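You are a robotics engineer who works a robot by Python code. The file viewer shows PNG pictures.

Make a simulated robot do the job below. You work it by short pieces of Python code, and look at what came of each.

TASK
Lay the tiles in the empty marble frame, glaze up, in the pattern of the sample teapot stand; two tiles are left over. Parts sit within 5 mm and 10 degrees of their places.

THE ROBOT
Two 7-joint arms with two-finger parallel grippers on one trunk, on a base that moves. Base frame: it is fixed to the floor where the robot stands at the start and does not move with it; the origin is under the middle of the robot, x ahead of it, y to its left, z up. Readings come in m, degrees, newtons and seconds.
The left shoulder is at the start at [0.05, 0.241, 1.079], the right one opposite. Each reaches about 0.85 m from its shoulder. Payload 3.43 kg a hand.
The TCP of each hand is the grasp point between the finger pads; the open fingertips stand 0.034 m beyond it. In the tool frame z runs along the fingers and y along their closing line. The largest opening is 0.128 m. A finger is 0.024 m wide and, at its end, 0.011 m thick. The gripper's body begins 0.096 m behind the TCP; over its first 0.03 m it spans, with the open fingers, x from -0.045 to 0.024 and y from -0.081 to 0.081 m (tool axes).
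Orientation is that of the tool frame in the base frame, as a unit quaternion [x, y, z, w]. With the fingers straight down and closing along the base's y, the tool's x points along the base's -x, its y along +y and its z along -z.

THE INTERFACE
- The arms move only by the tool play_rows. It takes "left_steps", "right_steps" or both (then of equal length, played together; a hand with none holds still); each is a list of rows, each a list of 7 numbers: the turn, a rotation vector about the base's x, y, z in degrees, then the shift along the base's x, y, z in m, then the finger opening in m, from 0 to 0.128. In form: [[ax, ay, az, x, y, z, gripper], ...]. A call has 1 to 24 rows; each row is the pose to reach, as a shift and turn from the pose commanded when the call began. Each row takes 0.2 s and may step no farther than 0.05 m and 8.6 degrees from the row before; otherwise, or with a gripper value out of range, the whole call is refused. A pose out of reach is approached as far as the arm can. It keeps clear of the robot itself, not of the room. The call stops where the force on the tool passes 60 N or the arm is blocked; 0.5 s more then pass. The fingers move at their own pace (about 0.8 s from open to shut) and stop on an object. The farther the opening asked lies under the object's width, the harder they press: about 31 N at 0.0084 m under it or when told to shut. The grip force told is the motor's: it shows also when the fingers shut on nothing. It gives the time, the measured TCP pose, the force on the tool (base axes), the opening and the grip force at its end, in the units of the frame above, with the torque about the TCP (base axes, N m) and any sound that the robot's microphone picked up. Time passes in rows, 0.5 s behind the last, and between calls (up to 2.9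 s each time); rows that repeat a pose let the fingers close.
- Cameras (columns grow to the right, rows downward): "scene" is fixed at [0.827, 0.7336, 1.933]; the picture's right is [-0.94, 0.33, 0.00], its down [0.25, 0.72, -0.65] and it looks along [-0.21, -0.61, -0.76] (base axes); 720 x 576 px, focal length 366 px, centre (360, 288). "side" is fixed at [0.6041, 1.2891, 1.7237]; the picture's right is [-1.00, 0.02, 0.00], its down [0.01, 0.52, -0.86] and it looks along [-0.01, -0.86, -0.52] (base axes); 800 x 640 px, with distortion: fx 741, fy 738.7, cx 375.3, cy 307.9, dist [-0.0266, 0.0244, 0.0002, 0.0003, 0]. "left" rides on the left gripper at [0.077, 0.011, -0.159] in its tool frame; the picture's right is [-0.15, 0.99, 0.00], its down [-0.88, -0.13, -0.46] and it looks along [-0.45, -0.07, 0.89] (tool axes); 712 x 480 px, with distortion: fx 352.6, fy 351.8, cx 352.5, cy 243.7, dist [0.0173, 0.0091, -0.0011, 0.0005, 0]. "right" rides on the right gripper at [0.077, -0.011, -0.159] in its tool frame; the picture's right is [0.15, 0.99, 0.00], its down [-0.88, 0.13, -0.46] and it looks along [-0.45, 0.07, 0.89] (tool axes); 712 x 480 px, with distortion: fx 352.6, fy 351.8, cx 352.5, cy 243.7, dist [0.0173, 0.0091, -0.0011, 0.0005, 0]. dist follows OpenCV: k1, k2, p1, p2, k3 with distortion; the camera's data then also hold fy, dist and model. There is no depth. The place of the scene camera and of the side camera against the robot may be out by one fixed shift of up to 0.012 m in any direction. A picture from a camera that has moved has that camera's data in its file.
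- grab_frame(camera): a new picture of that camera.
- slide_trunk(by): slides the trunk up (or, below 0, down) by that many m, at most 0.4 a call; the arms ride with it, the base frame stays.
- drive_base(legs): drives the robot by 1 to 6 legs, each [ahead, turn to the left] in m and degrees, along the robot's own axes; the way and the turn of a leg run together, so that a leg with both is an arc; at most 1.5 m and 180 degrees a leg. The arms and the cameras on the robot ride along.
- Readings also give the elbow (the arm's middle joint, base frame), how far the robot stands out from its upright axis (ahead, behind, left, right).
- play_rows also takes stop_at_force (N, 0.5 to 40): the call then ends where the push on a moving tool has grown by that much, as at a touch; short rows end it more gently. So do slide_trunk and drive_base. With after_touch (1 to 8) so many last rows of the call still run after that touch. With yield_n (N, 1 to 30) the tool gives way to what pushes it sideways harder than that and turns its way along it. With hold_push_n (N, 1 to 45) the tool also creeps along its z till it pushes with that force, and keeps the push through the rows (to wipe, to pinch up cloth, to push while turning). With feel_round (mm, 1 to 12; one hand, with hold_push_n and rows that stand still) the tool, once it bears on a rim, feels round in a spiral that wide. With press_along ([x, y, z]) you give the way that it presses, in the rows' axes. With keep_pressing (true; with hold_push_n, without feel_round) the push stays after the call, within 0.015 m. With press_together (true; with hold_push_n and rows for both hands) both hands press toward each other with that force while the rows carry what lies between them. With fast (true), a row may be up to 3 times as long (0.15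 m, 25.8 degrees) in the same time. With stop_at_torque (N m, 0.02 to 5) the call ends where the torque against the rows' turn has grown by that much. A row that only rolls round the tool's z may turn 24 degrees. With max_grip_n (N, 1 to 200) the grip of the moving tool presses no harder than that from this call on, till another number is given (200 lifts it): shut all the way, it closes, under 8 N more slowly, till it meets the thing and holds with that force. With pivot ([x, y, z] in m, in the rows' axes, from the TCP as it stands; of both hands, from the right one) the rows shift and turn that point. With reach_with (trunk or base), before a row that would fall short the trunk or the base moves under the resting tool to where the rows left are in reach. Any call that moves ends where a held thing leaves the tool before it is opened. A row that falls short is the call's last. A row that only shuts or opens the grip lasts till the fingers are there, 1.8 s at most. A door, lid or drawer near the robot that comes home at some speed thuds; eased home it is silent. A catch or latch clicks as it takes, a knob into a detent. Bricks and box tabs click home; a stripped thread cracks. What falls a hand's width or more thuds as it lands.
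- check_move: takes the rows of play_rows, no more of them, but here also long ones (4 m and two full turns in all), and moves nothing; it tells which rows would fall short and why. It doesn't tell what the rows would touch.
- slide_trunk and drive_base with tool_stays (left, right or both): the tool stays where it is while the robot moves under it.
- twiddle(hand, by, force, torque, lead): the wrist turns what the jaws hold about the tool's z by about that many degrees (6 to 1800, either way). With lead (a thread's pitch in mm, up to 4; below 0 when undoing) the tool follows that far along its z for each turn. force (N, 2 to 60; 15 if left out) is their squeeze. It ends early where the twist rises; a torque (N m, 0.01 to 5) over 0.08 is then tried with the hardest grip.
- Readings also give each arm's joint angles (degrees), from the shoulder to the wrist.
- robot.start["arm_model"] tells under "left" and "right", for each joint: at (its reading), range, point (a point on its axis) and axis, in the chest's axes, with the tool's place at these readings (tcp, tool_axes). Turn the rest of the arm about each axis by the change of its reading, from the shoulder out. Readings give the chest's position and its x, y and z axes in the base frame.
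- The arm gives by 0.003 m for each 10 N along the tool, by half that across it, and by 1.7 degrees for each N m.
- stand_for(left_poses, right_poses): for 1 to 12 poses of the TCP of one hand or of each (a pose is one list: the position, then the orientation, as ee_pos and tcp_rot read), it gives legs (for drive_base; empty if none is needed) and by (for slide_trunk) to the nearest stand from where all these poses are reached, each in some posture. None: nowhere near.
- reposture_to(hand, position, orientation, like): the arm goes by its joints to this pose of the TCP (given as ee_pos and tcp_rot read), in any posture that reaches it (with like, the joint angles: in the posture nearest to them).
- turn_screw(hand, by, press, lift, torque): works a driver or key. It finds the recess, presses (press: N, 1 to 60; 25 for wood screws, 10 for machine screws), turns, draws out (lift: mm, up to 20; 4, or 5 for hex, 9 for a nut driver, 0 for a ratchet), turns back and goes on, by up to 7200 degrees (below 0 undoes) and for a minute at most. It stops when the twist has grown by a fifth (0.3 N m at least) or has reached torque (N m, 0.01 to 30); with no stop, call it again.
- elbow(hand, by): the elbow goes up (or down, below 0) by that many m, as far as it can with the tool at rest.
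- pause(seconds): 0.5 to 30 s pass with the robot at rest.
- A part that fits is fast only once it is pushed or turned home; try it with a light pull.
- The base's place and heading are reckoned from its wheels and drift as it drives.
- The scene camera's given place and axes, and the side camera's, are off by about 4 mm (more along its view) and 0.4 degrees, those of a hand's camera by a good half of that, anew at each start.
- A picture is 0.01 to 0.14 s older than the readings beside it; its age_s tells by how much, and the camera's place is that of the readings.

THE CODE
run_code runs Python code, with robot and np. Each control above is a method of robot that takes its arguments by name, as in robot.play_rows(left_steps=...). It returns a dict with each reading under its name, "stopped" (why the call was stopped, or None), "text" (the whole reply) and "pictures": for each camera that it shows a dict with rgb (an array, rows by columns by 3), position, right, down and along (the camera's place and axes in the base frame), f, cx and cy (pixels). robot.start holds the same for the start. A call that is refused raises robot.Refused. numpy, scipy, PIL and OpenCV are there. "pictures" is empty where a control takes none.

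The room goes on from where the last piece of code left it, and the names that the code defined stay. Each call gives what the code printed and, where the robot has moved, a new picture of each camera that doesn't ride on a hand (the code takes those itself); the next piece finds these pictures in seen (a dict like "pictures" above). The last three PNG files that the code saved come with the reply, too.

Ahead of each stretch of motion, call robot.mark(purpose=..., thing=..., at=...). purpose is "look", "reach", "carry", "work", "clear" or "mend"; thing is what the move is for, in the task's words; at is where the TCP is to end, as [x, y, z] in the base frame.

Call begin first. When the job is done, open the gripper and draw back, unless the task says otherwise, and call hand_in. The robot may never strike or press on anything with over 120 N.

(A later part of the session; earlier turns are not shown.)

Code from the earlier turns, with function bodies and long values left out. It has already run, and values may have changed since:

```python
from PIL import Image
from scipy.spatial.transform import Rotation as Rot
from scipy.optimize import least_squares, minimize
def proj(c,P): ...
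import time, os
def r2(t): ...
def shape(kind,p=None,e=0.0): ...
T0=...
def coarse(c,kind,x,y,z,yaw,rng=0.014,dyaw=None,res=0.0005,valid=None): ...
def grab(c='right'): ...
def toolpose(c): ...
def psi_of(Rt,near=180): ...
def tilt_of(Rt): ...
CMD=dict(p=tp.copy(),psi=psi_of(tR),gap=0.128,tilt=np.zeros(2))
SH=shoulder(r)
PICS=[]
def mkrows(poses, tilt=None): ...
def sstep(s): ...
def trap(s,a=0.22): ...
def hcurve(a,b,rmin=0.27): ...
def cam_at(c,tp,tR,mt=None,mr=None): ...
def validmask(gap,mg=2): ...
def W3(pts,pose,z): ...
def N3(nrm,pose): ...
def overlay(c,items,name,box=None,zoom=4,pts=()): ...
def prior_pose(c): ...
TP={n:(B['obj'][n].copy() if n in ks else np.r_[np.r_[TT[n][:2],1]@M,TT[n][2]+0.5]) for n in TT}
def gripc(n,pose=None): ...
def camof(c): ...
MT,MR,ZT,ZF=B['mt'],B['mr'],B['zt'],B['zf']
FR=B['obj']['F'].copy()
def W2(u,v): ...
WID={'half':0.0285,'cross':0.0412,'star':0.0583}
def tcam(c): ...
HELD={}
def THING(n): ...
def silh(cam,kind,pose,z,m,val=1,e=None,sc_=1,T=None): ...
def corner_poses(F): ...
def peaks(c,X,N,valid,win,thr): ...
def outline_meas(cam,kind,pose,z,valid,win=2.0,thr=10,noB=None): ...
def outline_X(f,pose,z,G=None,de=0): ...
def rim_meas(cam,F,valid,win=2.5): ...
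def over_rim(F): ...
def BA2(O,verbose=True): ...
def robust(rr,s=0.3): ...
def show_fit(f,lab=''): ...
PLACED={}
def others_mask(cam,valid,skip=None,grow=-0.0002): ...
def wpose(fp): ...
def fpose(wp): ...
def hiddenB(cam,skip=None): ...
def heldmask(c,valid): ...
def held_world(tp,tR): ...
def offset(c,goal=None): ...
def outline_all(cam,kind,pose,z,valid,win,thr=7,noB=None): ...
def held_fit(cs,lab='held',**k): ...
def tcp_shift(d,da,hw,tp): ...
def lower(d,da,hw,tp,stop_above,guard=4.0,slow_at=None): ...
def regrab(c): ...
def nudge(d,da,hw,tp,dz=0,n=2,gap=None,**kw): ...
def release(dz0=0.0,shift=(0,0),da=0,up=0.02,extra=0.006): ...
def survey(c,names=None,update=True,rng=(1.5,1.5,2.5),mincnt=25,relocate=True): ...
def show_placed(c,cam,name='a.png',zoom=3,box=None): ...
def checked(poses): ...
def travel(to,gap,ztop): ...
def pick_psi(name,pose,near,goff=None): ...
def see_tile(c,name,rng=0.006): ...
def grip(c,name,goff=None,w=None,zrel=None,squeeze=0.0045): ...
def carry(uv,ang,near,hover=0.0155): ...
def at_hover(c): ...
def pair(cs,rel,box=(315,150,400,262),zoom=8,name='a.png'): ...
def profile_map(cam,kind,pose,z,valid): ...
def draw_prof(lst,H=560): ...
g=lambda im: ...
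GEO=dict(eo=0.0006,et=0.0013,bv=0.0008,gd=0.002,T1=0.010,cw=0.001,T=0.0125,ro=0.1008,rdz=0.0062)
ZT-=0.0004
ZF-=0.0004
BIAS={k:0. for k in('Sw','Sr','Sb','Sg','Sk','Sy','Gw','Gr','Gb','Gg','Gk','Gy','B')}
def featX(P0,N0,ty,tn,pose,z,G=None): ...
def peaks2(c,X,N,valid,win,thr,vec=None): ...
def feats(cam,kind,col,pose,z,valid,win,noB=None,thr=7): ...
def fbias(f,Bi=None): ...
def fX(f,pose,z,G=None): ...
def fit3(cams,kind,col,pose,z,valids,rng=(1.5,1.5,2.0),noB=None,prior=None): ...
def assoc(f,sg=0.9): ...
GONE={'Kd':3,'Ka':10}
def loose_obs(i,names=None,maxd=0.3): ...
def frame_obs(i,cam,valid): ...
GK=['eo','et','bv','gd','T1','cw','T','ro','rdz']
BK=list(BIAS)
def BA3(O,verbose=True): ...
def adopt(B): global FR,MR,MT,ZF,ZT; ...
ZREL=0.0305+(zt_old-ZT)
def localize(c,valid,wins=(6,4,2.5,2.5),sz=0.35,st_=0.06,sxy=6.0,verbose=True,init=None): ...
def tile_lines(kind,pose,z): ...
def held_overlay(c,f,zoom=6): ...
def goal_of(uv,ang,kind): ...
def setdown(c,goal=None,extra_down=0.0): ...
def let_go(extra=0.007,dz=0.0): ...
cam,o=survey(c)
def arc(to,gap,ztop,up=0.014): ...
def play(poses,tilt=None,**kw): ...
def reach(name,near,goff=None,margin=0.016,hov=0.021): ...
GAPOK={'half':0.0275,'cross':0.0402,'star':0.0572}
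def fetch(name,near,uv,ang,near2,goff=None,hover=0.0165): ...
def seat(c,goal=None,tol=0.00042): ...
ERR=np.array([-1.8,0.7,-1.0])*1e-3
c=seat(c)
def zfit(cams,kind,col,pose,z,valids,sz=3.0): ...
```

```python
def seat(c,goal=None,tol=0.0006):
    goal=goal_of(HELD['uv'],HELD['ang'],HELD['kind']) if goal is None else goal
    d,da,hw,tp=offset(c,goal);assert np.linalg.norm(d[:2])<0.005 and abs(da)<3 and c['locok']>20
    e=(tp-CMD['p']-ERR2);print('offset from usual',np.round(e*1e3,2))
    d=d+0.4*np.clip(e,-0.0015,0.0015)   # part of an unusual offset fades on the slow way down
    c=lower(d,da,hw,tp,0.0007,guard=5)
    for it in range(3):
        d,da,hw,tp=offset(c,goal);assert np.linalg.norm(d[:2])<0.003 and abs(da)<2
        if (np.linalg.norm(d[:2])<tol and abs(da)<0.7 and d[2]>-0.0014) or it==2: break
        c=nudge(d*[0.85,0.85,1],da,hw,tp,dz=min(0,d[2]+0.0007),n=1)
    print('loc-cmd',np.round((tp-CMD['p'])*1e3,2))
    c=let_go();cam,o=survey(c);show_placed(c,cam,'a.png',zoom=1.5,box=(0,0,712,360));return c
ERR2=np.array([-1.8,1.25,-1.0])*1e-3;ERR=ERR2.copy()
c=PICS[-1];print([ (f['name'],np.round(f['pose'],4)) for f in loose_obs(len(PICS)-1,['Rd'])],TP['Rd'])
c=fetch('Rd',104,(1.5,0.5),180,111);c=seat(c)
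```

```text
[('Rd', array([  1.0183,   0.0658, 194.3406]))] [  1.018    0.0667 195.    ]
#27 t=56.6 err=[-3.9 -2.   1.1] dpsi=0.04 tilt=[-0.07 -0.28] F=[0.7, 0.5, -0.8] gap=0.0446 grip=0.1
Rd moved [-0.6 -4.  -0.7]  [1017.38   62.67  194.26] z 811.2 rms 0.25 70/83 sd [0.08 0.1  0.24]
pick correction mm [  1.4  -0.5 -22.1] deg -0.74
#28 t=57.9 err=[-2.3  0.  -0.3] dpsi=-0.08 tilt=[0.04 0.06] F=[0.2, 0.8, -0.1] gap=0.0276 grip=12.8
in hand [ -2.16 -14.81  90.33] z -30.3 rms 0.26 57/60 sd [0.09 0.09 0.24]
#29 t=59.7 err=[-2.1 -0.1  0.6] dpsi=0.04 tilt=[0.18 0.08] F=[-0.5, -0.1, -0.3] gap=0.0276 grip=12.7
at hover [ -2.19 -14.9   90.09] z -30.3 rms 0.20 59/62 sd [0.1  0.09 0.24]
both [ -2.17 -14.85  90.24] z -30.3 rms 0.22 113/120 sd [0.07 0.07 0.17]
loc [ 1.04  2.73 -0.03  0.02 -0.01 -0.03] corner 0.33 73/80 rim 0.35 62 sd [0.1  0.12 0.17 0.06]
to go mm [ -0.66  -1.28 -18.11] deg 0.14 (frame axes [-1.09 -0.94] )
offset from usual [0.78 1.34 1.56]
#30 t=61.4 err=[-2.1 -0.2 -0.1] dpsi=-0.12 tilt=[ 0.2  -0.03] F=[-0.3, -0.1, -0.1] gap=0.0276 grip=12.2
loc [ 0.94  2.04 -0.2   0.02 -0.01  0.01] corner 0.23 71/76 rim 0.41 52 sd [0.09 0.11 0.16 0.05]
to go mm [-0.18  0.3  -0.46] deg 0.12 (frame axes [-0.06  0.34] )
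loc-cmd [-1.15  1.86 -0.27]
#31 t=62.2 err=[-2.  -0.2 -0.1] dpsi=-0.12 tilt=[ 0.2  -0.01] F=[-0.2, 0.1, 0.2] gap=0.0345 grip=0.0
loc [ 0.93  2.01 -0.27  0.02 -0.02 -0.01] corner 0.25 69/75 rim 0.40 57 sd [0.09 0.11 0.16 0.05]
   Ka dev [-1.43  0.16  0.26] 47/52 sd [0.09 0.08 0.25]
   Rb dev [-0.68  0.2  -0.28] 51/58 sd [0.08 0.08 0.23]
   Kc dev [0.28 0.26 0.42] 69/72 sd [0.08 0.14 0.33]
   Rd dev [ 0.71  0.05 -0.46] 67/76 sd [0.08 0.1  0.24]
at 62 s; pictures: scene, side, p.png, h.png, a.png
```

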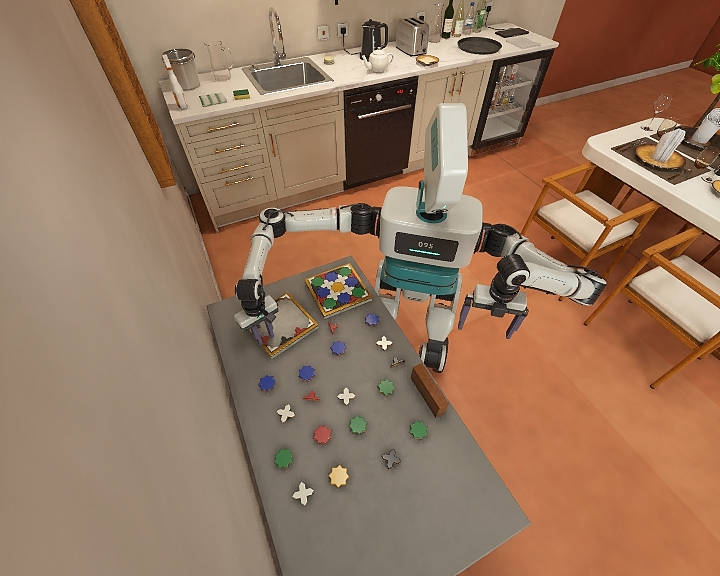

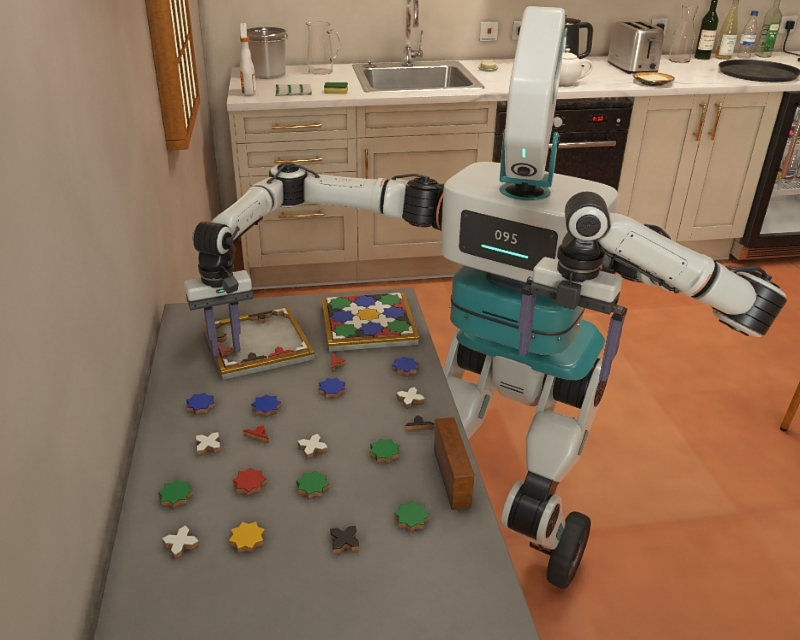

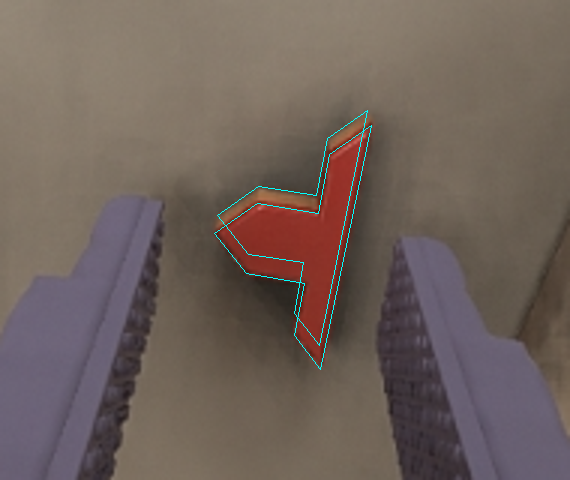

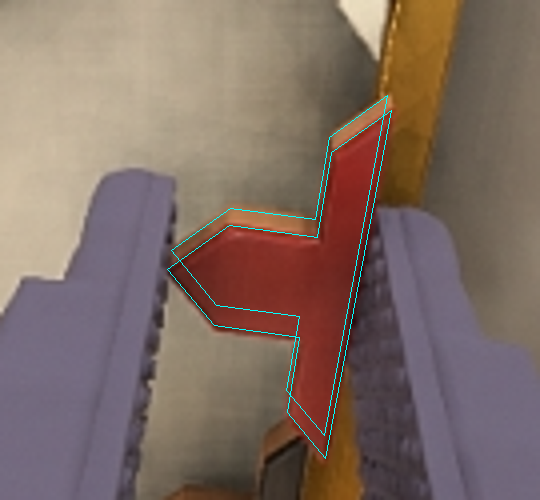

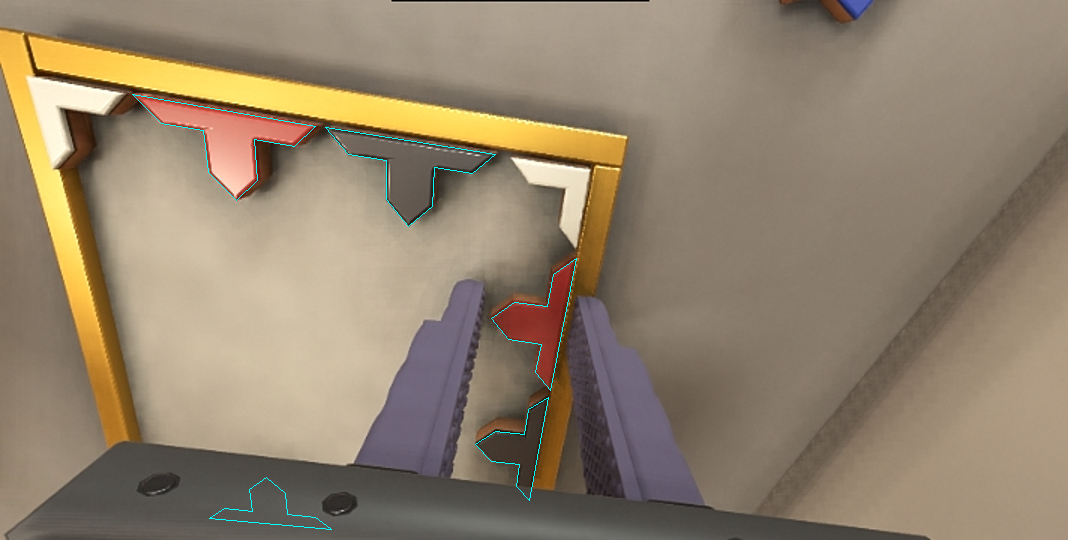

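```python
def see_tile(c,name,rng=0.007):
    k,col=T0[name][:2];cam=camof(c);v=validmask(c['gap'])
    b=coarse(cam,k,TP[name][0],TP[name][1],ZT-0.001,TP[name][2],rng,6,valid=v)
    f=fit3(cam,k,col,b[1:],ZT,v,(2,2,3));print(name,'moved',np.round((f['pose']-TP[name])*[1e3,1e3,1],1),'%d/%d'%(f['cnt'],f['tot']));TP[name]=f['pose'];c['tile']=f
    IM['p']=overlay(cam,tile_lines(k,f['pose'],ZT),None,box=(270,130,440,280),zoom=2)
    return f
IM={}
class _Keep:
    def __init__(s,im): s.im=im
    def save(s,n): IM['h']=s.im
def held_overlay(c,f,zoom=2): return _Keep(overlay(tcam(c),tile_lines(HELD['kind'],f['pose'],HELD['z']),None,box=(270,130,440,280),zoom=2))
def show_placed(c,cam,name='a.png',zoom=1.5,box=(0,0,712,400)):
    it=[W3(shape(D['kind'],None,GEO['eo']),wpose(D['pose']),ZF-GEO['bv']) for D in PLACED.values()]
    a=overlay(cam,it,None,box=(0,0,712,400),zoom=1.5);im=Image.new('RGB',(a.width+340,600));im.paste(a,(0,0))
    for i,k in enumerate('ph'):
        if k in IM: im.paste(IM[k],(a.width,300*i))
    im.save(name)
c=fetch('Ra',90,(0.5,-1.5),90,21);c=seat(c)
```

```text
#32 t=64.6 err=[ 0.4  0.9 -1.4] dpsi=0.02 tilt=[-0.   -0.25] F=[-0.4, -0.5, -0.5] gap=0.0448 grip=0.0
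Ra moved [-1.2 -1.7 -0.2] 73/83
pick correction mm [ -3.4  -1.2 -19.6] deg -0.17
#33 t=66.0 err=[-0.5  0.4  0.3] dpsi=0.27 tilt=[-0.12 -0.16] F=[0.3, -0.5, -0.3] gap=0.0277 grip=11.9
in hand [  0.15 -14.87  90.44] z -31.8 rms 0.18 56/60 sd [0.1  0.1  0.25]
#34 t=69.1 err=[-3.   0.8 -1.2] dpsi=0.01 tilt=[ 0.21 -0.34] F=[1.0, -0.4, 0.3] gap=0.0277 grip=12.0
at hover [  0.06 -14.9   90.24] z -31.8 rms 0.20 56/60 sd [0.1  0.1  0.25]
both [  0.09 -14.87  90.31] z -31.8 rms 0.20 110/120 sd [0.07 0.07 0.18]
loc [1.42 1.17 0.16 0.01 0.02 0.1 ] corner 0.39 71/83 rim 0.27 63 sd [0.12 0.11 0.17 0.06]
to go mm [ -0.19  -0.75 -16.51] deg 0.06 (frame axes [-0.46 -0.63] )
offset from usual [ 0.23  0.67 -0.07]
#35 t=70.9 err=[-3.  -0.2 -0.9] dpsi=-0.11 tilt=[ 0.14 -0.25] F=[-0.1, 0.3, -1.0] gap=0.0277 grip=11.7
loc [ 1.63  1.23 -0.41 -0.04 -0.    0.06] corner 0.36 61/76 rim 0.26 54 sd [0.11 0.1  0.17 0.06]
to go mm [-0.16  0.6  -0.44] deg 0.13 (frame axes [0.07 0.61] )
#36 t=71.2 err=[-2.9 -0.7 -0.9] dpsi=-0.23 tilt=[ 0.14 -0.25] F=[0.6, 0.9, -0.3] gap=0.0277 grip=12.1
loc [ 1.58  1.15 -0.51 -0.04  0.02  0.08] corner 0.42 57/76 rim 0.29 55 sd [0.11 0.1  0.17 0.06]
to go mm [-0.12  0.68 -0.32] deg 0.05 (frame axes [0.14 0.67] )
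#37 t=71.7 err=[-3.3 -0.4 -1.3] dpsi=-0.25 tilt=[ 0.11 -0.28] F=[0.1, 0.5, 0.0] gap=0.0277 grip=12.0
loc [ 2.46  1.34 -0.1  -0.01  0.03  0.12] corner 0.36 59/76 rim 0.27 55 sd [0.11 0.1  0.16 0.06]
to go mm [-0.5  -0.37 -0.36] deg -0.01 (frame axes [-0.6  -0.16] )
loc-cmd [-0.8   0.91 -1.35]
#38 t=72.5 err=[-3.3 -0.4 -1.3] dpsi=-0.26 tilt=[ 0.11 -0.29] F=[-0.1, 0.4, -0.4] gap=0.0345 grip=0.1
loc [ 2.45  1.32 -0.13 -0.01  0.03  0.18] corner 0.36 59/76 rim 0.27 59 sd [0.11 0.09 0.16 0.06]
   Kd dev [-0.06 -1.93  0.33] 62/73 sd [0.15 0.09 0.36]
   Ka dev [-2.01  0.15  0.2 ] 95/110 sd [0.08 0.05 0.18]
   Rb dev [-1.55  0.37 -0.38] 74/87 sd [0.12 0.09 0.28]
   Kc dev [0.13 0.18 0.42] 37/38 sd [0.09 0.1  0.26]
   Rd dev [-0.13  0.4   0.02] 57/58 sd [0.08 0.07 0.22]
   Ra dev [ 0.94 -0.86  0.17] 60/69 sd [0.1  0.08 0.23]
at 73 s; pictures: scene, side, a.png
```

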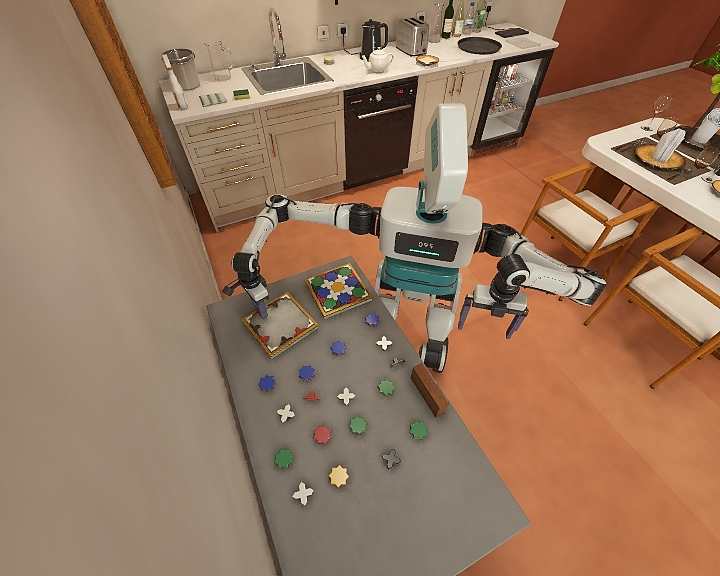

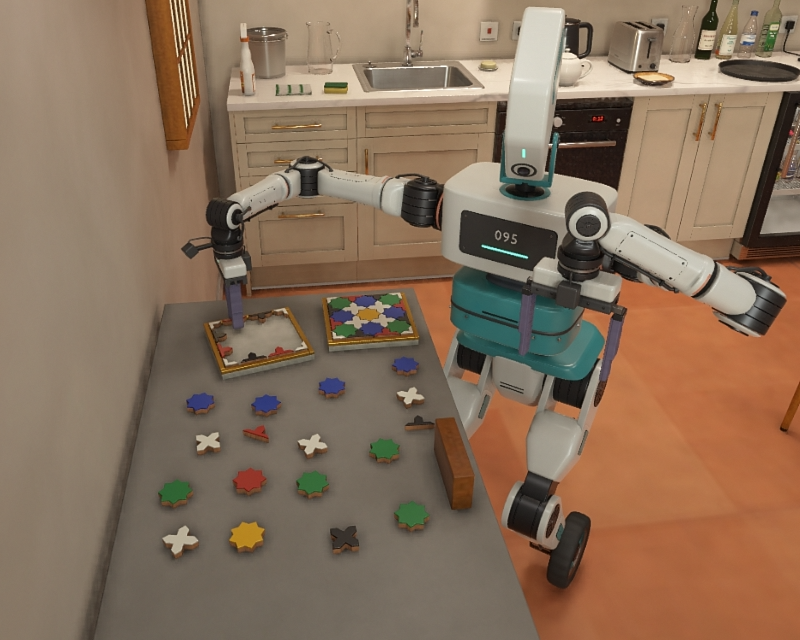

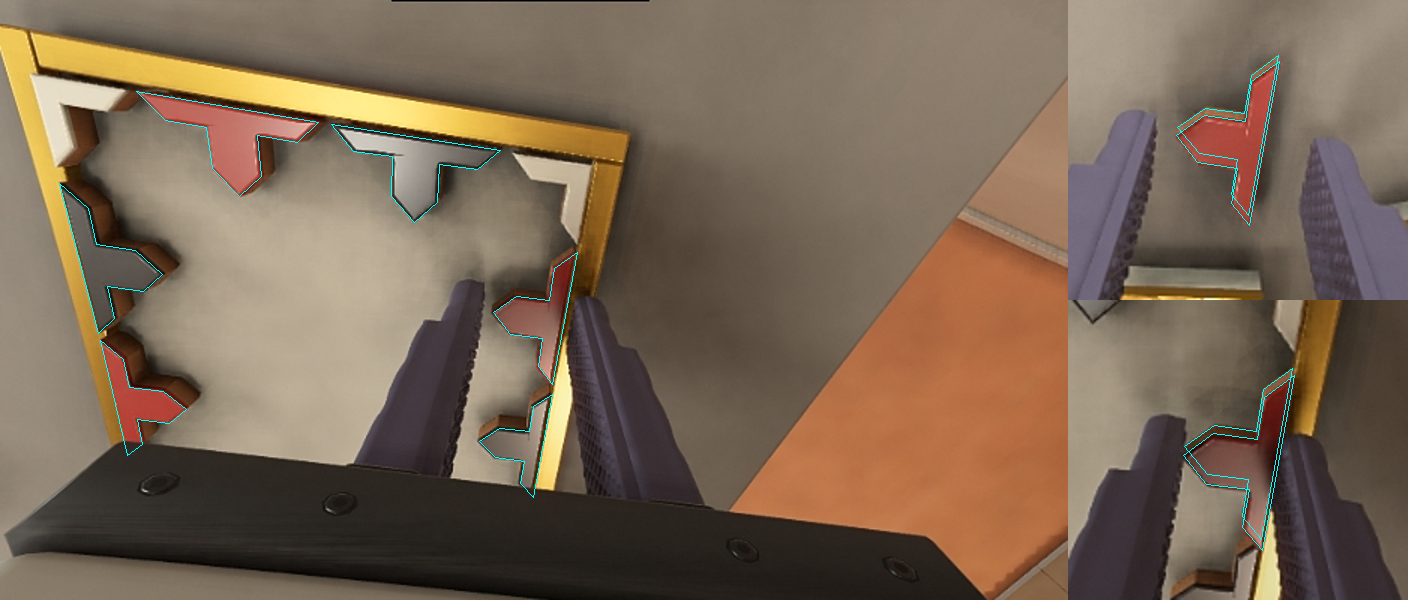

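```python
# index of the first picture in which each tile lay in the frame, and held-tile masks per picture
LAID={'Kd':8,'Ka':13,'Rb':19,'Kc':26,'Rd':31,'Ra':38}
HREL={'Kd':([.0004,.0147,-90],-0.0278),'Ka':([.00124,-.0148,90],-0.0307),'Rb':([.00025,-.0149,90.3],-0.0318),'Kc':([-.00065,-.01486,90.1],-0.0313),'Rd':([-.00217,-.01485,90.2],-0.0303),'Ra':([.0001,-.01487,90.3],-0.0318)}
def pic_valid(i):
    k=PICS[i];v=validmask(k['gap'])
    for n in GONE:
        if GONE[n]<=i<LAID.get(n,9999):
            rel,z=HREL[n] if n in HREL else (HELD['rel'],HELD['z']);v=silh(tcam(k),T0[n][0],np.array(rel),z,v,0,e=-0.0006)
    return v
def rim_meas(cam,F,valid,win=2.5):
    cl=r2(-F[2])@(cam['position'][:2]-F[:2]);P=[];N=[];TN=[];SD=[]
    for k in range(4):
        A=r2(90*k);tn=((A.T@cl)[0]-GEO['ro'])/(cam['position'][2]-ZF)
        if tn<-0.02:
            for t in np.arange(-0.094,0.095,0.004): P.append(A@[0,t]);N.append(A@[1,0]);TN.append(tn);SD.append(k)
    f=dict(kind='rim',P0=np.array(P),N0=np.array(N),tn=np.array(TN),side=np.array(SD));X=rimX(f,F,ZF)
    u,n,pk=peaks(cam,X,N3(f['N0'],F),valid,win,10);q=u.copy();ok=np.zeros(len(u),bool);front=((X-cam['position'])@cam['along'])>0.08
    for i,l in enumerate(pk):
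        if l and front[i]: mx=max(b for a,b in l);q[i]=u[i]+n[i]*[a for a,b in l if b>0.4*mx][-1];ok[i]=True
    return dict(kind='rim',q=q[ok],n=n[ok],**{k:f[k][ok] for k in('P0','N0','tn','side')})
def rimX(f,F,zf,G=None): G=G or GEO;return W3(f['P0']+f['N0']*G['ro'],F,zf-G['rdz'])
def scene_obs(i,with_tiles=True,win=2.5):
    k=PICS[i];cam=cam_at(k,*k['loc']);v=pic_valid(i);o=[];keep=dict(PLACED)
    try:
        for n in list(PLACED):
            if LAID[n]>i: del PLACED[n]
        hb=hiddenB(cam)
        for j,cp in enumerate(corner_poses(FR)):
            if ((np.r_[cp[:2],ZF]-cam['position'])@cam['along'])<0.08: continue
            f=assoc(feats(cam,'quarter','w',cp,ZF,v,win,hb,12))
            if len(f['q'])>5: o.append(dict(f,pic=i,name='c%d'%j))
        f=rim_meas(cam,FR,v,win)
        if len(f['q'])>3: o.append(dict(f,pic=i,name='rim'))
        for n,D in (PLACED.items() if with_tiles else ()):
            wp=wpose(np.r_[np.array(D['uv'])*0.06,D['ang']] if 'good' not in D else D['good'])
            if ((np.r_[wp[:2],ZF]-cam['position'])@cam['along'])<0.08: continue
            f=fit3(cam,D['kind'],T0[n][1],wp,ZF,v,(2.2,2.2,2),hiddenB(cam,n))
            if f and f['cnt']>25 and f['cnt']>0.7*f['tot']: o.append(dict(f,pic=i,name=n))
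    finally: PLACED.clear();PLACED.update(keep)
    return o
CO=np.zeros((4,3))
def corner_nom(j): return np.r_[r2(90*j)@[-0.09,-0.09],90*j]
def corner_poses(F): return [np.r_[F[:2]+r2(F[2])@(corner_nom(j)+CO[j])[:2],F[2]+90*j+CO[j][2]] for j in range(4)]
def BA4(O,free_corner=0.3,free_f=0.002,verbose=True):
    pics=sorted({f['pic'] for f in O});names=sorted({f['name'] for f in O});pp={i:prior_pose(PICS[i]) for i in pics}
    n0=6+len(GK)+len(BK)+4;ip={i:n0+6*k for k,i in enumerate(pics)};b=n0+6*len(pics);io={n:b+3*k for k,n in enumerate(names)};nv=b+3*len(names)
    o0={n:(np.zeros(3) if n=='rim' else corner_nom(int(n[1])) if n[0]=='c' else np.r_[np.array(PLACED[n]['uv'])*0.06,PLACED[n]['ang']]) for n in names}
    g0=np.array([GEO[k] for k in GK]);b0=np.array([BIAS[k] for k in BK])
    def unpack(v): return MT+v[:3]*1e-3,Rot.from_rotvec(v[3:6],degrees=True).as_matrix()@MR,dict(zip(GK,g0+v[6:15]*1e-3)),dict(zip(BK,b0+v[15:n0-4]))
    def poses(v,i): d=v[ip[i]:ip[i]+6];return pp[i][0]+d[:3]*1e-3,Rot.from_rotvec(d[3:],degrees=True).as_matrix()@pp[i][1]
    def one(v,f):
        mt,mr,G,Bi=unpack(v);k=PICS[f['pic']];cam=cam_at(k,*poses(v,f['pic']),mt,mr);e=v[n0-4:n0]
        cam.update(f=k['f']+e[0],fy=k['fy']+e[0]+e[1],cx=k['cx']+e[2],cy=k['cy']+e[3])
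        po=wpose(o0[f['name']]+v[io[f['name']]:io[f['name']]+3]*[1e-3,1e-3,1])
        if f['kind']=='rim': return ((proj(cam,rimX(f,po,ZF,G))-f['q'])*f['n']).sum(1)
        return ((proj(cam,fX(f,po,ZF,G))-f['q'])*f['n']).sum(1)+fbias(f,Bi)
    ps=np.full(nv,5.);ps[:3]=0.1;ps[3:6]=0.15;ps[6:15]=[.1,.2,.02,.2,.4,.2,.3,.3,.4];ps[15:n0-4]=0.15;ps[n0-4:n0]=np.array([1,0.3,1,1])*free_f*352
    v=np.zeros(nv)
    for i in pics:
        ps[ip[i]:ip[i]+6]=[3,3,.45,.09,.09,.4];l=PICS[i]['loc'];v[ip[i]:ip[i]+3]=(l[0]-pp[i][0])*1e3;v[ip[i]+3:ip[i]+6]=Rot.from_matrix(l[1]@pp[i][1].T).as_rotvec(degrees=True)
    for n in names:
        if n[0]=='c': ps[io[n]:io[n]+3]=[free_corner,free_corner,free_corner*2]
        elif n=='rim': ps[io[n]:io[n]+3]=[free_corner,free_corner,free_corner*0.3]
        else: v[io[n]:io[n]+3]=np.median([(fpose(f['pose'])-o0[n])*[1e3,1e3,1] for f in O if f['name']==n],0)
    for it in range(10):
        H=np.diag(1/ps**2);gr=v/ps**2;sc_=[2,1.2,0.8,0.5,0.35,0.3,0.3,0.3,0.3,.3][it];RR=[]
        for f in O:
            idx=np.r_[np.arange(n0),ip[f['pic']]+np.arange(6),io[f['name']]+np.arange(3)];r0=one(v,f);RR.append(r0)
            if it in(0,4):
                J=np.zeros((len(r0),len(idx)))
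                for a,j in enumerate(idx): w=v.copy();w[j]+=0.01;J[:,a]=(one(w,f)-r0)/0.01
                f['_J']=J
            J=f['_J'];w=0.2/0.09/(1+r0**2/2/sc_**2)*(0.6 if f['kind']=='rim' else np.where(f['ty']==2,0.4,1));H[np.ix_(idx,idx)]+=J.T@(J*w[:,None]);gr[idx]+=J.T@(w*r0)
        v=v-np.linalg.solve(H,gr)
    sd_=np.sqrt(np.diag(np.linalg.inv(H)));mt,mr,G,Bi=unpack(v)
    if verbose:
        print('mount',np.round(v[:6],2),'intr',np.round(v[n0-4:n0],2),'+-',np.round(sd_[n0-4:n0],2),'px',round(1.48*np.median(abs(np.concatenate(RR))),3));print({k:round(float(x)*1e3,2) for k,x in G.items()},{k:round(float(x),2) for k,x in Bi.items()})
        print({n:np.round(v[io[n]:io[n]+3],2).tolist() for n in names})
        for i in pics: print(' ',i,np.round(v[ip[i]:ip[i]+6],2),' '.join('%s:%.2f'%(f['name'],1.48*np.median(abs(r_))) for f,r_ in zip(O,RR) if f['pic']==i))
    return dict(mt=mt,mr=mr,G=G,bias=Bi,intr=v[n0-4:n0],obj={n:o0[n]+v[io[n]:io[n]+3]*[1e-3,1e-3,1] for n in names},pose={i:poses(v,i) for i in pics},RR=RR)
t0=time.time();O4=[]
for i in (0,1,2,4,8,11,13,16,19,22,26,29,31,34,35,38): O4+=scene_obs(i)
B4_=BA4(O4);print(time.time()-t0)
```

```text
mount [ 0.02  0.    0.04 -0.03  0.02 -0.01] intr [ 0.46 -0.16 -0.09 -0.12] +- [0.41 0.18 0.3  0.37] px 0.233
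{'eo': 0.74, 'et': 1.68, 'bv': 0.79, 'gd': 2.63, 'T1': 10.31, 'cw': 0.73, 'T': 13.64, 'ro': 100.76, 'rdz': 6.81} {'Sw': 0.0, 'Sr': 0.05, 'Sb': -0.09, 'Sg': 0.03, 'Sk': -0.15, 'Sy': 0.05, 'Gw': -0.26, 'Gr': 0.04, 'Gb': -0.01, 'Gg': -0.13, 'Gk': -0.15, 'Gy': 0.0, 'B': 0.13}
{'Ka': [-1.47, 0.11, 0.17], 'Kc': [0.41, 0.19, 0.42], 'Kd': [-0.18, -0.56, 0.25], 'Ra': [1.17, -0.83, -0.1], 'Rb': [-0.62, 0.22, -0.24], 'Rd': [0.38, 0.23, -0.2], 'c0': [-0.12, 0.09, 0.02], 'c1': [0.15, -0.04, -0.02], 'c2': [0.06, -0.06, 0.04], 'c3': [-0.13, -0.02, 0.07], 'rim': [-0.06, -0.05, -0.01]}
  0 [ 0.23 -0.44  0.16  0.04 -0.09 -0.  ] c0:0.29 c2:0.30 c3:0.18 rim:0.23
  1 [-0.34 -0.55 -0.16  0.   -0.04 -0.04] c0:0.24 c3:0.23 rim:0.15
  2 [ 0.02 -0.09 -0.1   0.04 -0.02 -0.05] c0:0.21 c1:0.75 rim:0.28
  4 [-0.34  0.18 -0.26 -0.05  0.    0.03] c0:0.09 c3:0.22 rim:0.22
  8 [-0.65  0.07  0.18 -0.    0.02  0.01] c0:0.19 c1:0.54 c2:0.65 c3:0.27 rim:0.31 Kd:0.40
  11 [ 0.18 -0.33  0.42 -0.01 -0.04  0.01] c1:0.31 c2:0.21 c3:0.22 rim:0.21 Kd:0.21
  13 [-0.74 -0.19 -0.13  0.05 -0.09  0.01] c1:0.36 c2:0.29 c3:0.23 rim:0.24 Kd:0.16 Ka:0.27
  16 [-0.34  0.13 -0.53  0.06 -0.01  0.02] c0:0.21 c3:0.18 rim:0.14 Kd:0.17 Ka:0.15
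  19 [-0.3  -0.06 -0.47  0.1   0.02  0.  ] c0:0.27 c3:0.16 rim:0.20 Kd:0.18 Ka:0.21 Rb:0.48
  22 [ 0.55  2.69  0.27  0.05  0.08 -0.05] c0:0.19 c1:0.50 c2:0.22 rim:0.23 Kd:0.16
  26 [ 1.02  1.11 -0.35  0.09  0.1  -0.1 ] c0:0.23 c1:0.31 c2:0.04 rim:0.25 Kd:0.23 Kc:0.24
  29 [ 0.77  2.69  0.38  0.05 -0.04 -0.06] c2:0.16 c3:0.21 rim:0.30 Ka:0.18 Rb:0.22 Kc:0.19
  31 [ 0.76  1.96 -0.14  0.03  0.04 -0.01] c2:0.19 c3:0.22 rim:0.27 Ka:0.17 Rb:0.30 Kc:0.22 Rd:0.39
  34 [ 1.5   1.52  0.22 -0.01  0.02  0.02] c1:0.21 c2:0.15 rim:0.31 Kd:1.84 Ka:0.17 Rb:0.24 Kc:0.14 Rd:0.24
  35 [ 1.86  1.43 -0.32 -0.02  0.02  0.09] c1:0.30 c2:0.22 rim:0.30 Kd:0.53 Ka:0.18 Rb:0.26 Kc:0.18 Rd:0.23
  38 [ 2.65  1.65  0.06 -0.02 -0.01  0.09] c1:0.27 c2:0.22 rim:0.27 Kd:0.47 Ka:0.17 Rb:0.30 Kc:0.17 Rd:0.18 Ra:0.49
4.296513795852661
at 73 s; pictures: none, as the robot has not moved
```

```python
INTR=np.zeros(4)
def cam_at(c,tp,tR,mt=None,mr=None):
    mt=MT if mt is None else mt; mr=MR if mr is None else mr
    A=tR@mr; return dict(c,position=tp+tR@mt,right=A[:,0],down=A[:,1],along=A[:,2],f=352.6+INTR[0],fy=351.8+INTR[0]+INTR[1],cx=352.5+INTR[2],cy=243.7+INTR[3])
def adopt4(B,geo=True):
    global MT,MR
    if geo: MT,MR=B['mt'],B['mr'];GEO.update(B['G']);BIAS.update(B['bias']);INTR[:]=B['intr']
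    for n,v in B['obj'].items():
        if n[0]=='c': CO[int(n[1])]=v-corner_nom(int(n[1]))
        elif n!='rim': PLACED[n]['pose']=v.copy();PLACED[n]['good']=v.copy()
    for i,p_ in B['pose'].items(): PICS[i]['loc']=p_
adopt4(B4_)
def localize(c,valid,wins=(6,4,2.5,2.5),sz=0.4,st_=0.07,sxy=6.0,verbose=True,init=None,tiles=True):
    tp0,tR0=prior_pose(c);v=np.zeros(6) if init is None else np.array(init,float)
    mk=lambda v:(tp0+v[:3]*1e-3,Rot.from_rotvec(v[3:],degrees=True).as_matrix()@tR0);sg=np.array([sxy,sxy,sz,st_,st_,1.0])
    for w in wins:
        cam=cam_at(c,*mk(v));X=[];q=[];n=[];bs=[];wt=[]
        items=[('quarter','w',cp,None,1.0) for cp in corner_poses(FR)]
        if tiles and w<3: items+=[(D['kind'],T0[nm][1],wpose(D['good']),nm,0.6) for nm,D in PLACED.items() if 'good' in D]
        for kind,col,cp,nm,ww in items:
            X0=np.r_[cp[:2],ZF]
            if ((X0-cam['position'])@cam['along'])<0.08: continue
            u=proj(cam,X0)
            if u[0]<-80 or u[0]>790 or u[1]<-80 or u[1]>400: continue
            f=assoc(feats(cam,kind,col,cp,ZF,valid,w,hiddenB(cam,nm),12),w/2.7);X.append(fX(f,cp,ZF));q.append(f['q']);n.append(f['n']);bs.append(fbias(f));wt.append(np.where(f['ty']==2,0.25,0.45)*ww)
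        nc=sum(map(len,q));f=rim_meas(cam,FR,valid,w);X.append(rimX(f,FR,ZF));q.append(f['q']);n.append(f['n']);bs.append(np.zeros(len(f['q'])));wt.append(np.full(len(f['q']),0.3))
        X=np.vstack(X);q=np.vstack(q);n=np.vstack(n);bs=np.concatenate(bs);wt=np.concatenate(wt)
        raw=lambda v:((proj(cam_at(c,*mk(v)),X)-q)*n).sum(1)+bs
        s=least_squares(lambda v:np.r_[robust(raw(v),1.2 if w>4.5 else 0.6 if w>3 else 0.3)*wt,v/sg],v);v=s.x
    rr=abs(raw(v));sd_=np.sqrt(np.diag(np.linalg.inv(s.jac.T@s.jac)))
    if verbose: print('loc',np.round(v,2),'tiles %.2f %d/%d rim %.2f %d'%(1.48*np.median(rr[:nc]) if nc else 0,(rr[:nc]<0.6).sum(),nc,1.48*np.median(rr[nc:]) if len(rr)>nc else 0,len(rr)-nc))
    c['loc']=mk(v);c['locv']=v;c['locsd']=sd_;c['locok']=(rr[:nc]<0.6).sum()
    return mk(v)
def survey(c,names=None,rng=(1.5,1.5,2.0),mincnt=25,relocate=True):
    v=heldmask(c,validmask(c['gap']));cam=cam_at(c,*(localize(c,v) if relocate else c['loc']));out={};s=''
    for n in names or PLACED:
        D=PLACED[n];wp=wpose(D['pose'])
        if ((np.r_[wp[:2],ZF]-cam['position'])@cam['along'])<0.08: continue
        f=fit3(cam,D['kind'],T0[n][1],wp,ZF,v,rng if 'good' in D else (2.2,2.2,2.5),hiddenB(cam,n))
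        if f is None or f['cnt']<mincnt: continue
        fp=fpose(f['pose']);dev=(fp-np.r_[np.array(D['uv'])*0.06,D['ang']])*[1e3,1e3,1];f['fp']=fp
        s+=' %s(%.1f %.1f %.1f|%d/%d)'%(n,*dev,f['cnt'],f['tot']);out[n]=f
        if 'good' not in D: D['pose']=fp
    print(' dev',s);return cam,out
def seat(c,goal=None,tol=0.00075):
    goal=goal_of(HELD['uv'],HELD['ang'],HELD['kind']) if goal is None else goal.copy()
    goal[:2]-=r2(CMD['psi']-FR[2])@[0.0003,0]
    d,da,hw,tp=offset(c,goal);assert np.linalg.norm(d[:2])<0.005 and abs(da)<3 and c['locok']>20
    e=(tp-CMD['p']-ERR2);d=d+0.5*np.clip(e,-0.0015,0.0015)
    c=lower(d,da,hw,tp,0.0007,guard=5)
    for it in range(2):
        d,da,hw,tp=offset(c,goal);assert np.linalg.norm(d[:2])<0.003 and abs(da)<2
        if (np.linalg.norm(d[:2])<tol and abs(da)<0.8 and d[2]>-0.0016) or it==1: break
        c=nudge(d*[0.9,0.9,1],da,hw,tp,dz=min(0,d[2]+0.0007),n=1)
    print('loc-cmd',np.round((tp-CMD['p'])*1e3,2));n=HELD['name'];HREL[n]=(HELD['rel'].copy(),HELD['z'])
    c=let_go();LAID[n]=len(PICS)-1;cam,o=survey(c);show_placed(c,cam);return c
ERR2=np.array([-1.5,1.3,-0.9])*1e-3;ERR=ERR2.copy()
c=fetch('Kb',5,(-1.5,0.5),0,111);c=seat(c)
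```

```text
Traceback (most recent call last):
  File "code53", line 59, in <module>
    c=fetch('Kb',5,(-1.5,0.5),0,111);c=seat(c)
  File "code48", line 31, in fetch
    c,f=reach(name,near,goff);c=grip(c,name,goff);GONE[name]=len(PICS)-1
        ~~~~~^^^^^^^^^^^^^^^^
  File "code48", line 28, in reach
    c=play(poses);f=see_tile(c,name);assert f['cnt']>0.6*f['tot'];return c,f
  File "code48", line 14, in play
    rows=mkrows(poses,tilt);rd=robot.play_rows(right_steps=rows,**kw)
                               ~~~~~~~~~~~~~~~^^^^^^^^^^^^^^^^^^^^^^^
Refused: row 8 steps farther than a row can; nothing moved
at 73 s; pictures: scene, side
```

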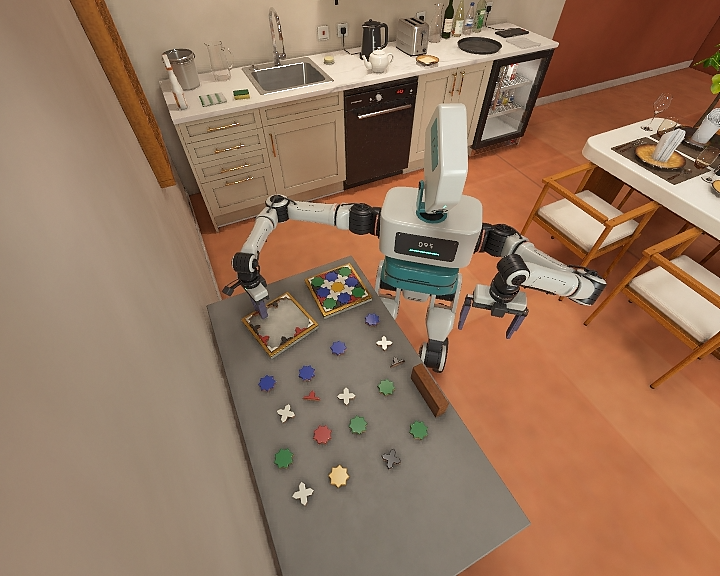

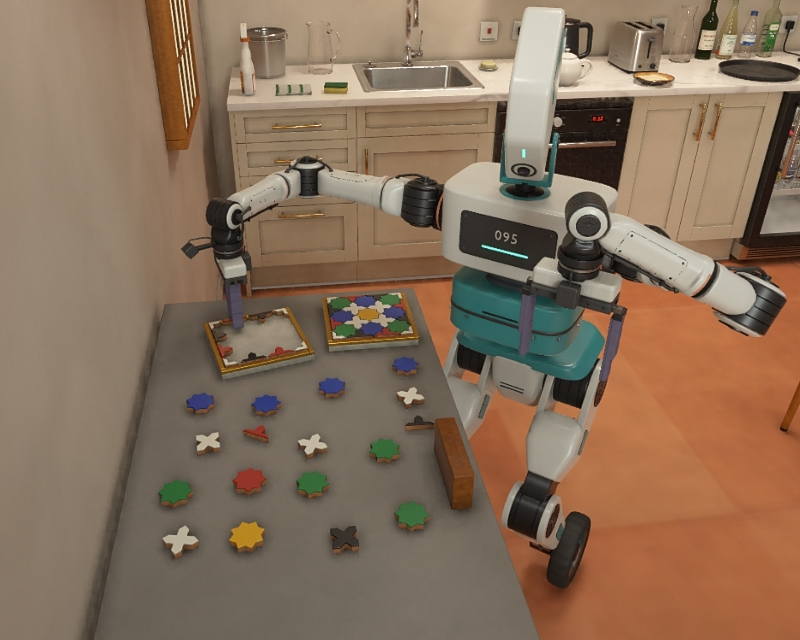

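```python
def hcurve(a,b,rmin=0.30):
    a=np.array(a[:2]);b=np.array(b[:2]);ra=np.linalg.norm(a-SH);rb=np.linalg.norm(b-SH)
    def f0(s):
        d=a+(b-a)*s-SH;rr=np.linalg.norm(d);lim=min(ra+(rb-ra)*s,rmin);return SH+d*max(1,lim/rr)
    S_=np.linspace(0,1,101);P=np.array([f0(s) for s in S_]);Lc=np.r_[0,np.cumsum(np.linalg.norm(np.diff(P,axis=0),axis=1)+1e-9)]
    f=lambda s:f0(np.interp(s*Lc[-1],Lc,S_));f.L=Lc[-1];return f
def arc(to,gap,ztop,up=0.014):
    a=np.array([*CMD['p'],CMD['psi']]);f=hcurve(a,to);g0=CMD['gap'];d=f.L
    m=min(22,max(5,int(np.ceil(max(d/0.044,abs(to[3]-a[3])/8.4)/0.8))));ra=0.2
    while max(d/0.046,abs(to[3]-a[3])/8.5)/(1-ra)>m and ra>0.03: ra-=0.02
    out=[(*a[:2],a[2]+up*0.45,a[3],g0),(*a[:2],a[2]+up+0.5*(ztop-a[2]-up),a[3],g0)]
    for i in range(1,m+1):
        s=float(trap(i/m,ra));rem=max((1-s)*d,(1-s)*abs(to[3]-a[3])*0.0008)
        z=to[2]+(ztop-to[2])*float(sstep(min(1,rem/0.05))**0.7)
        if i==1: z=min(z,ztop-0.12*(ztop-a[2]-up))
        out.append((*f(s),z,a[3]+(to[3]-a[3])*s,g0+(gap-g0)*min(1,1.6*i/m)))
    return out
c=fetch('Kb',5,(-1.5,0.5),0,111);c=seat(c)
```

```text
#39 t=76.4 err=[-1.5  0.2 -0.3] dpsi=-0.06 tilt=[-0.1  -0.02] F=[-0.4, 0.4, 0.4] gap=0.0446 grip=0.0
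Kb moved [-1.7  0.4 -0.9] 66/83
pick correction mm [ -1.9   1.5 -20.7] deg -0.83
#40 t=77.7 err=[-3.   0.1 -1.1] dpsi=-0.02 tilt=[-0.12 -0.05] F=[1.1, 0.0, -0.4] gap=0.0276 grip=12.3
in hand [  0.46  14.17 -89.12] z -30.6 rms 0.28 63/65 sd [0.09 0.09 0.24]
#41 t=81.7 err=[-1.3  0.2 -0.8] dpsi=-0.10 tilt=[-0.05 -0.08] F=[0.3, 1.0, 0.4] gap=0.0276 grip=12.5
at hover [  0.57  14.33 -89.37] z -30.6 rms 0.27 63/66 sd [0.09 0.09 0.24]
both [  0.51  14.24 -89.27] z -30.6 rms 0.30 126/130 sd [0.07 0.06 0.17]
loc [ 0.36  2.42 -0.04 -0.   -0.    0.13] tiles 0.23 368/404 rim 0.27 56
to go mm [ -0.6   -1.67 -16.53] deg 0.13 (frame axes [-1.17 -1.33] )
#42 t=83.4 err=[-1.9 -0.3 -1.9] dpsi=-0.25 tilt=[-0.02 -0.09] F=[0.7, 0.1, 0.3] gap=0.0276 grip=12.3
loc [ 0.87  1.86  1.46  0.06 -0.1   0.13] tiles 0.24 359/381 rim 0.24 52
to go mm [-0.25  0.26 -1.12] deg 0.18 (frame axes [-0.14  0.34] )
loc-cmd [-1.04  1.6  -0.44]
#43 t=84.2 err=[-2.  -0.4 -2. ] dpsi=-0.24 tilt=[-0.02 -0.09] F=[-0.4, 0.1, 0.5] gap=0.0344 grip=0.1
loc [ 0.9   1.83  1.39  0.05 -0.09  0.13] tiles 0.25 363/382 rim 0.26 52
 dev  Ka(-1.5 0.2 0.2|56/56) Rb(-0.6 0.3 -0.1|38/42) Kc(0.5 0.4 0.5|92/93) Rd(0.3 0.2 -0.4|101/110) Kb(-0.2 -0.7 -0.1|83/94)
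at 84 s; pictures: scene, side, a.png
```

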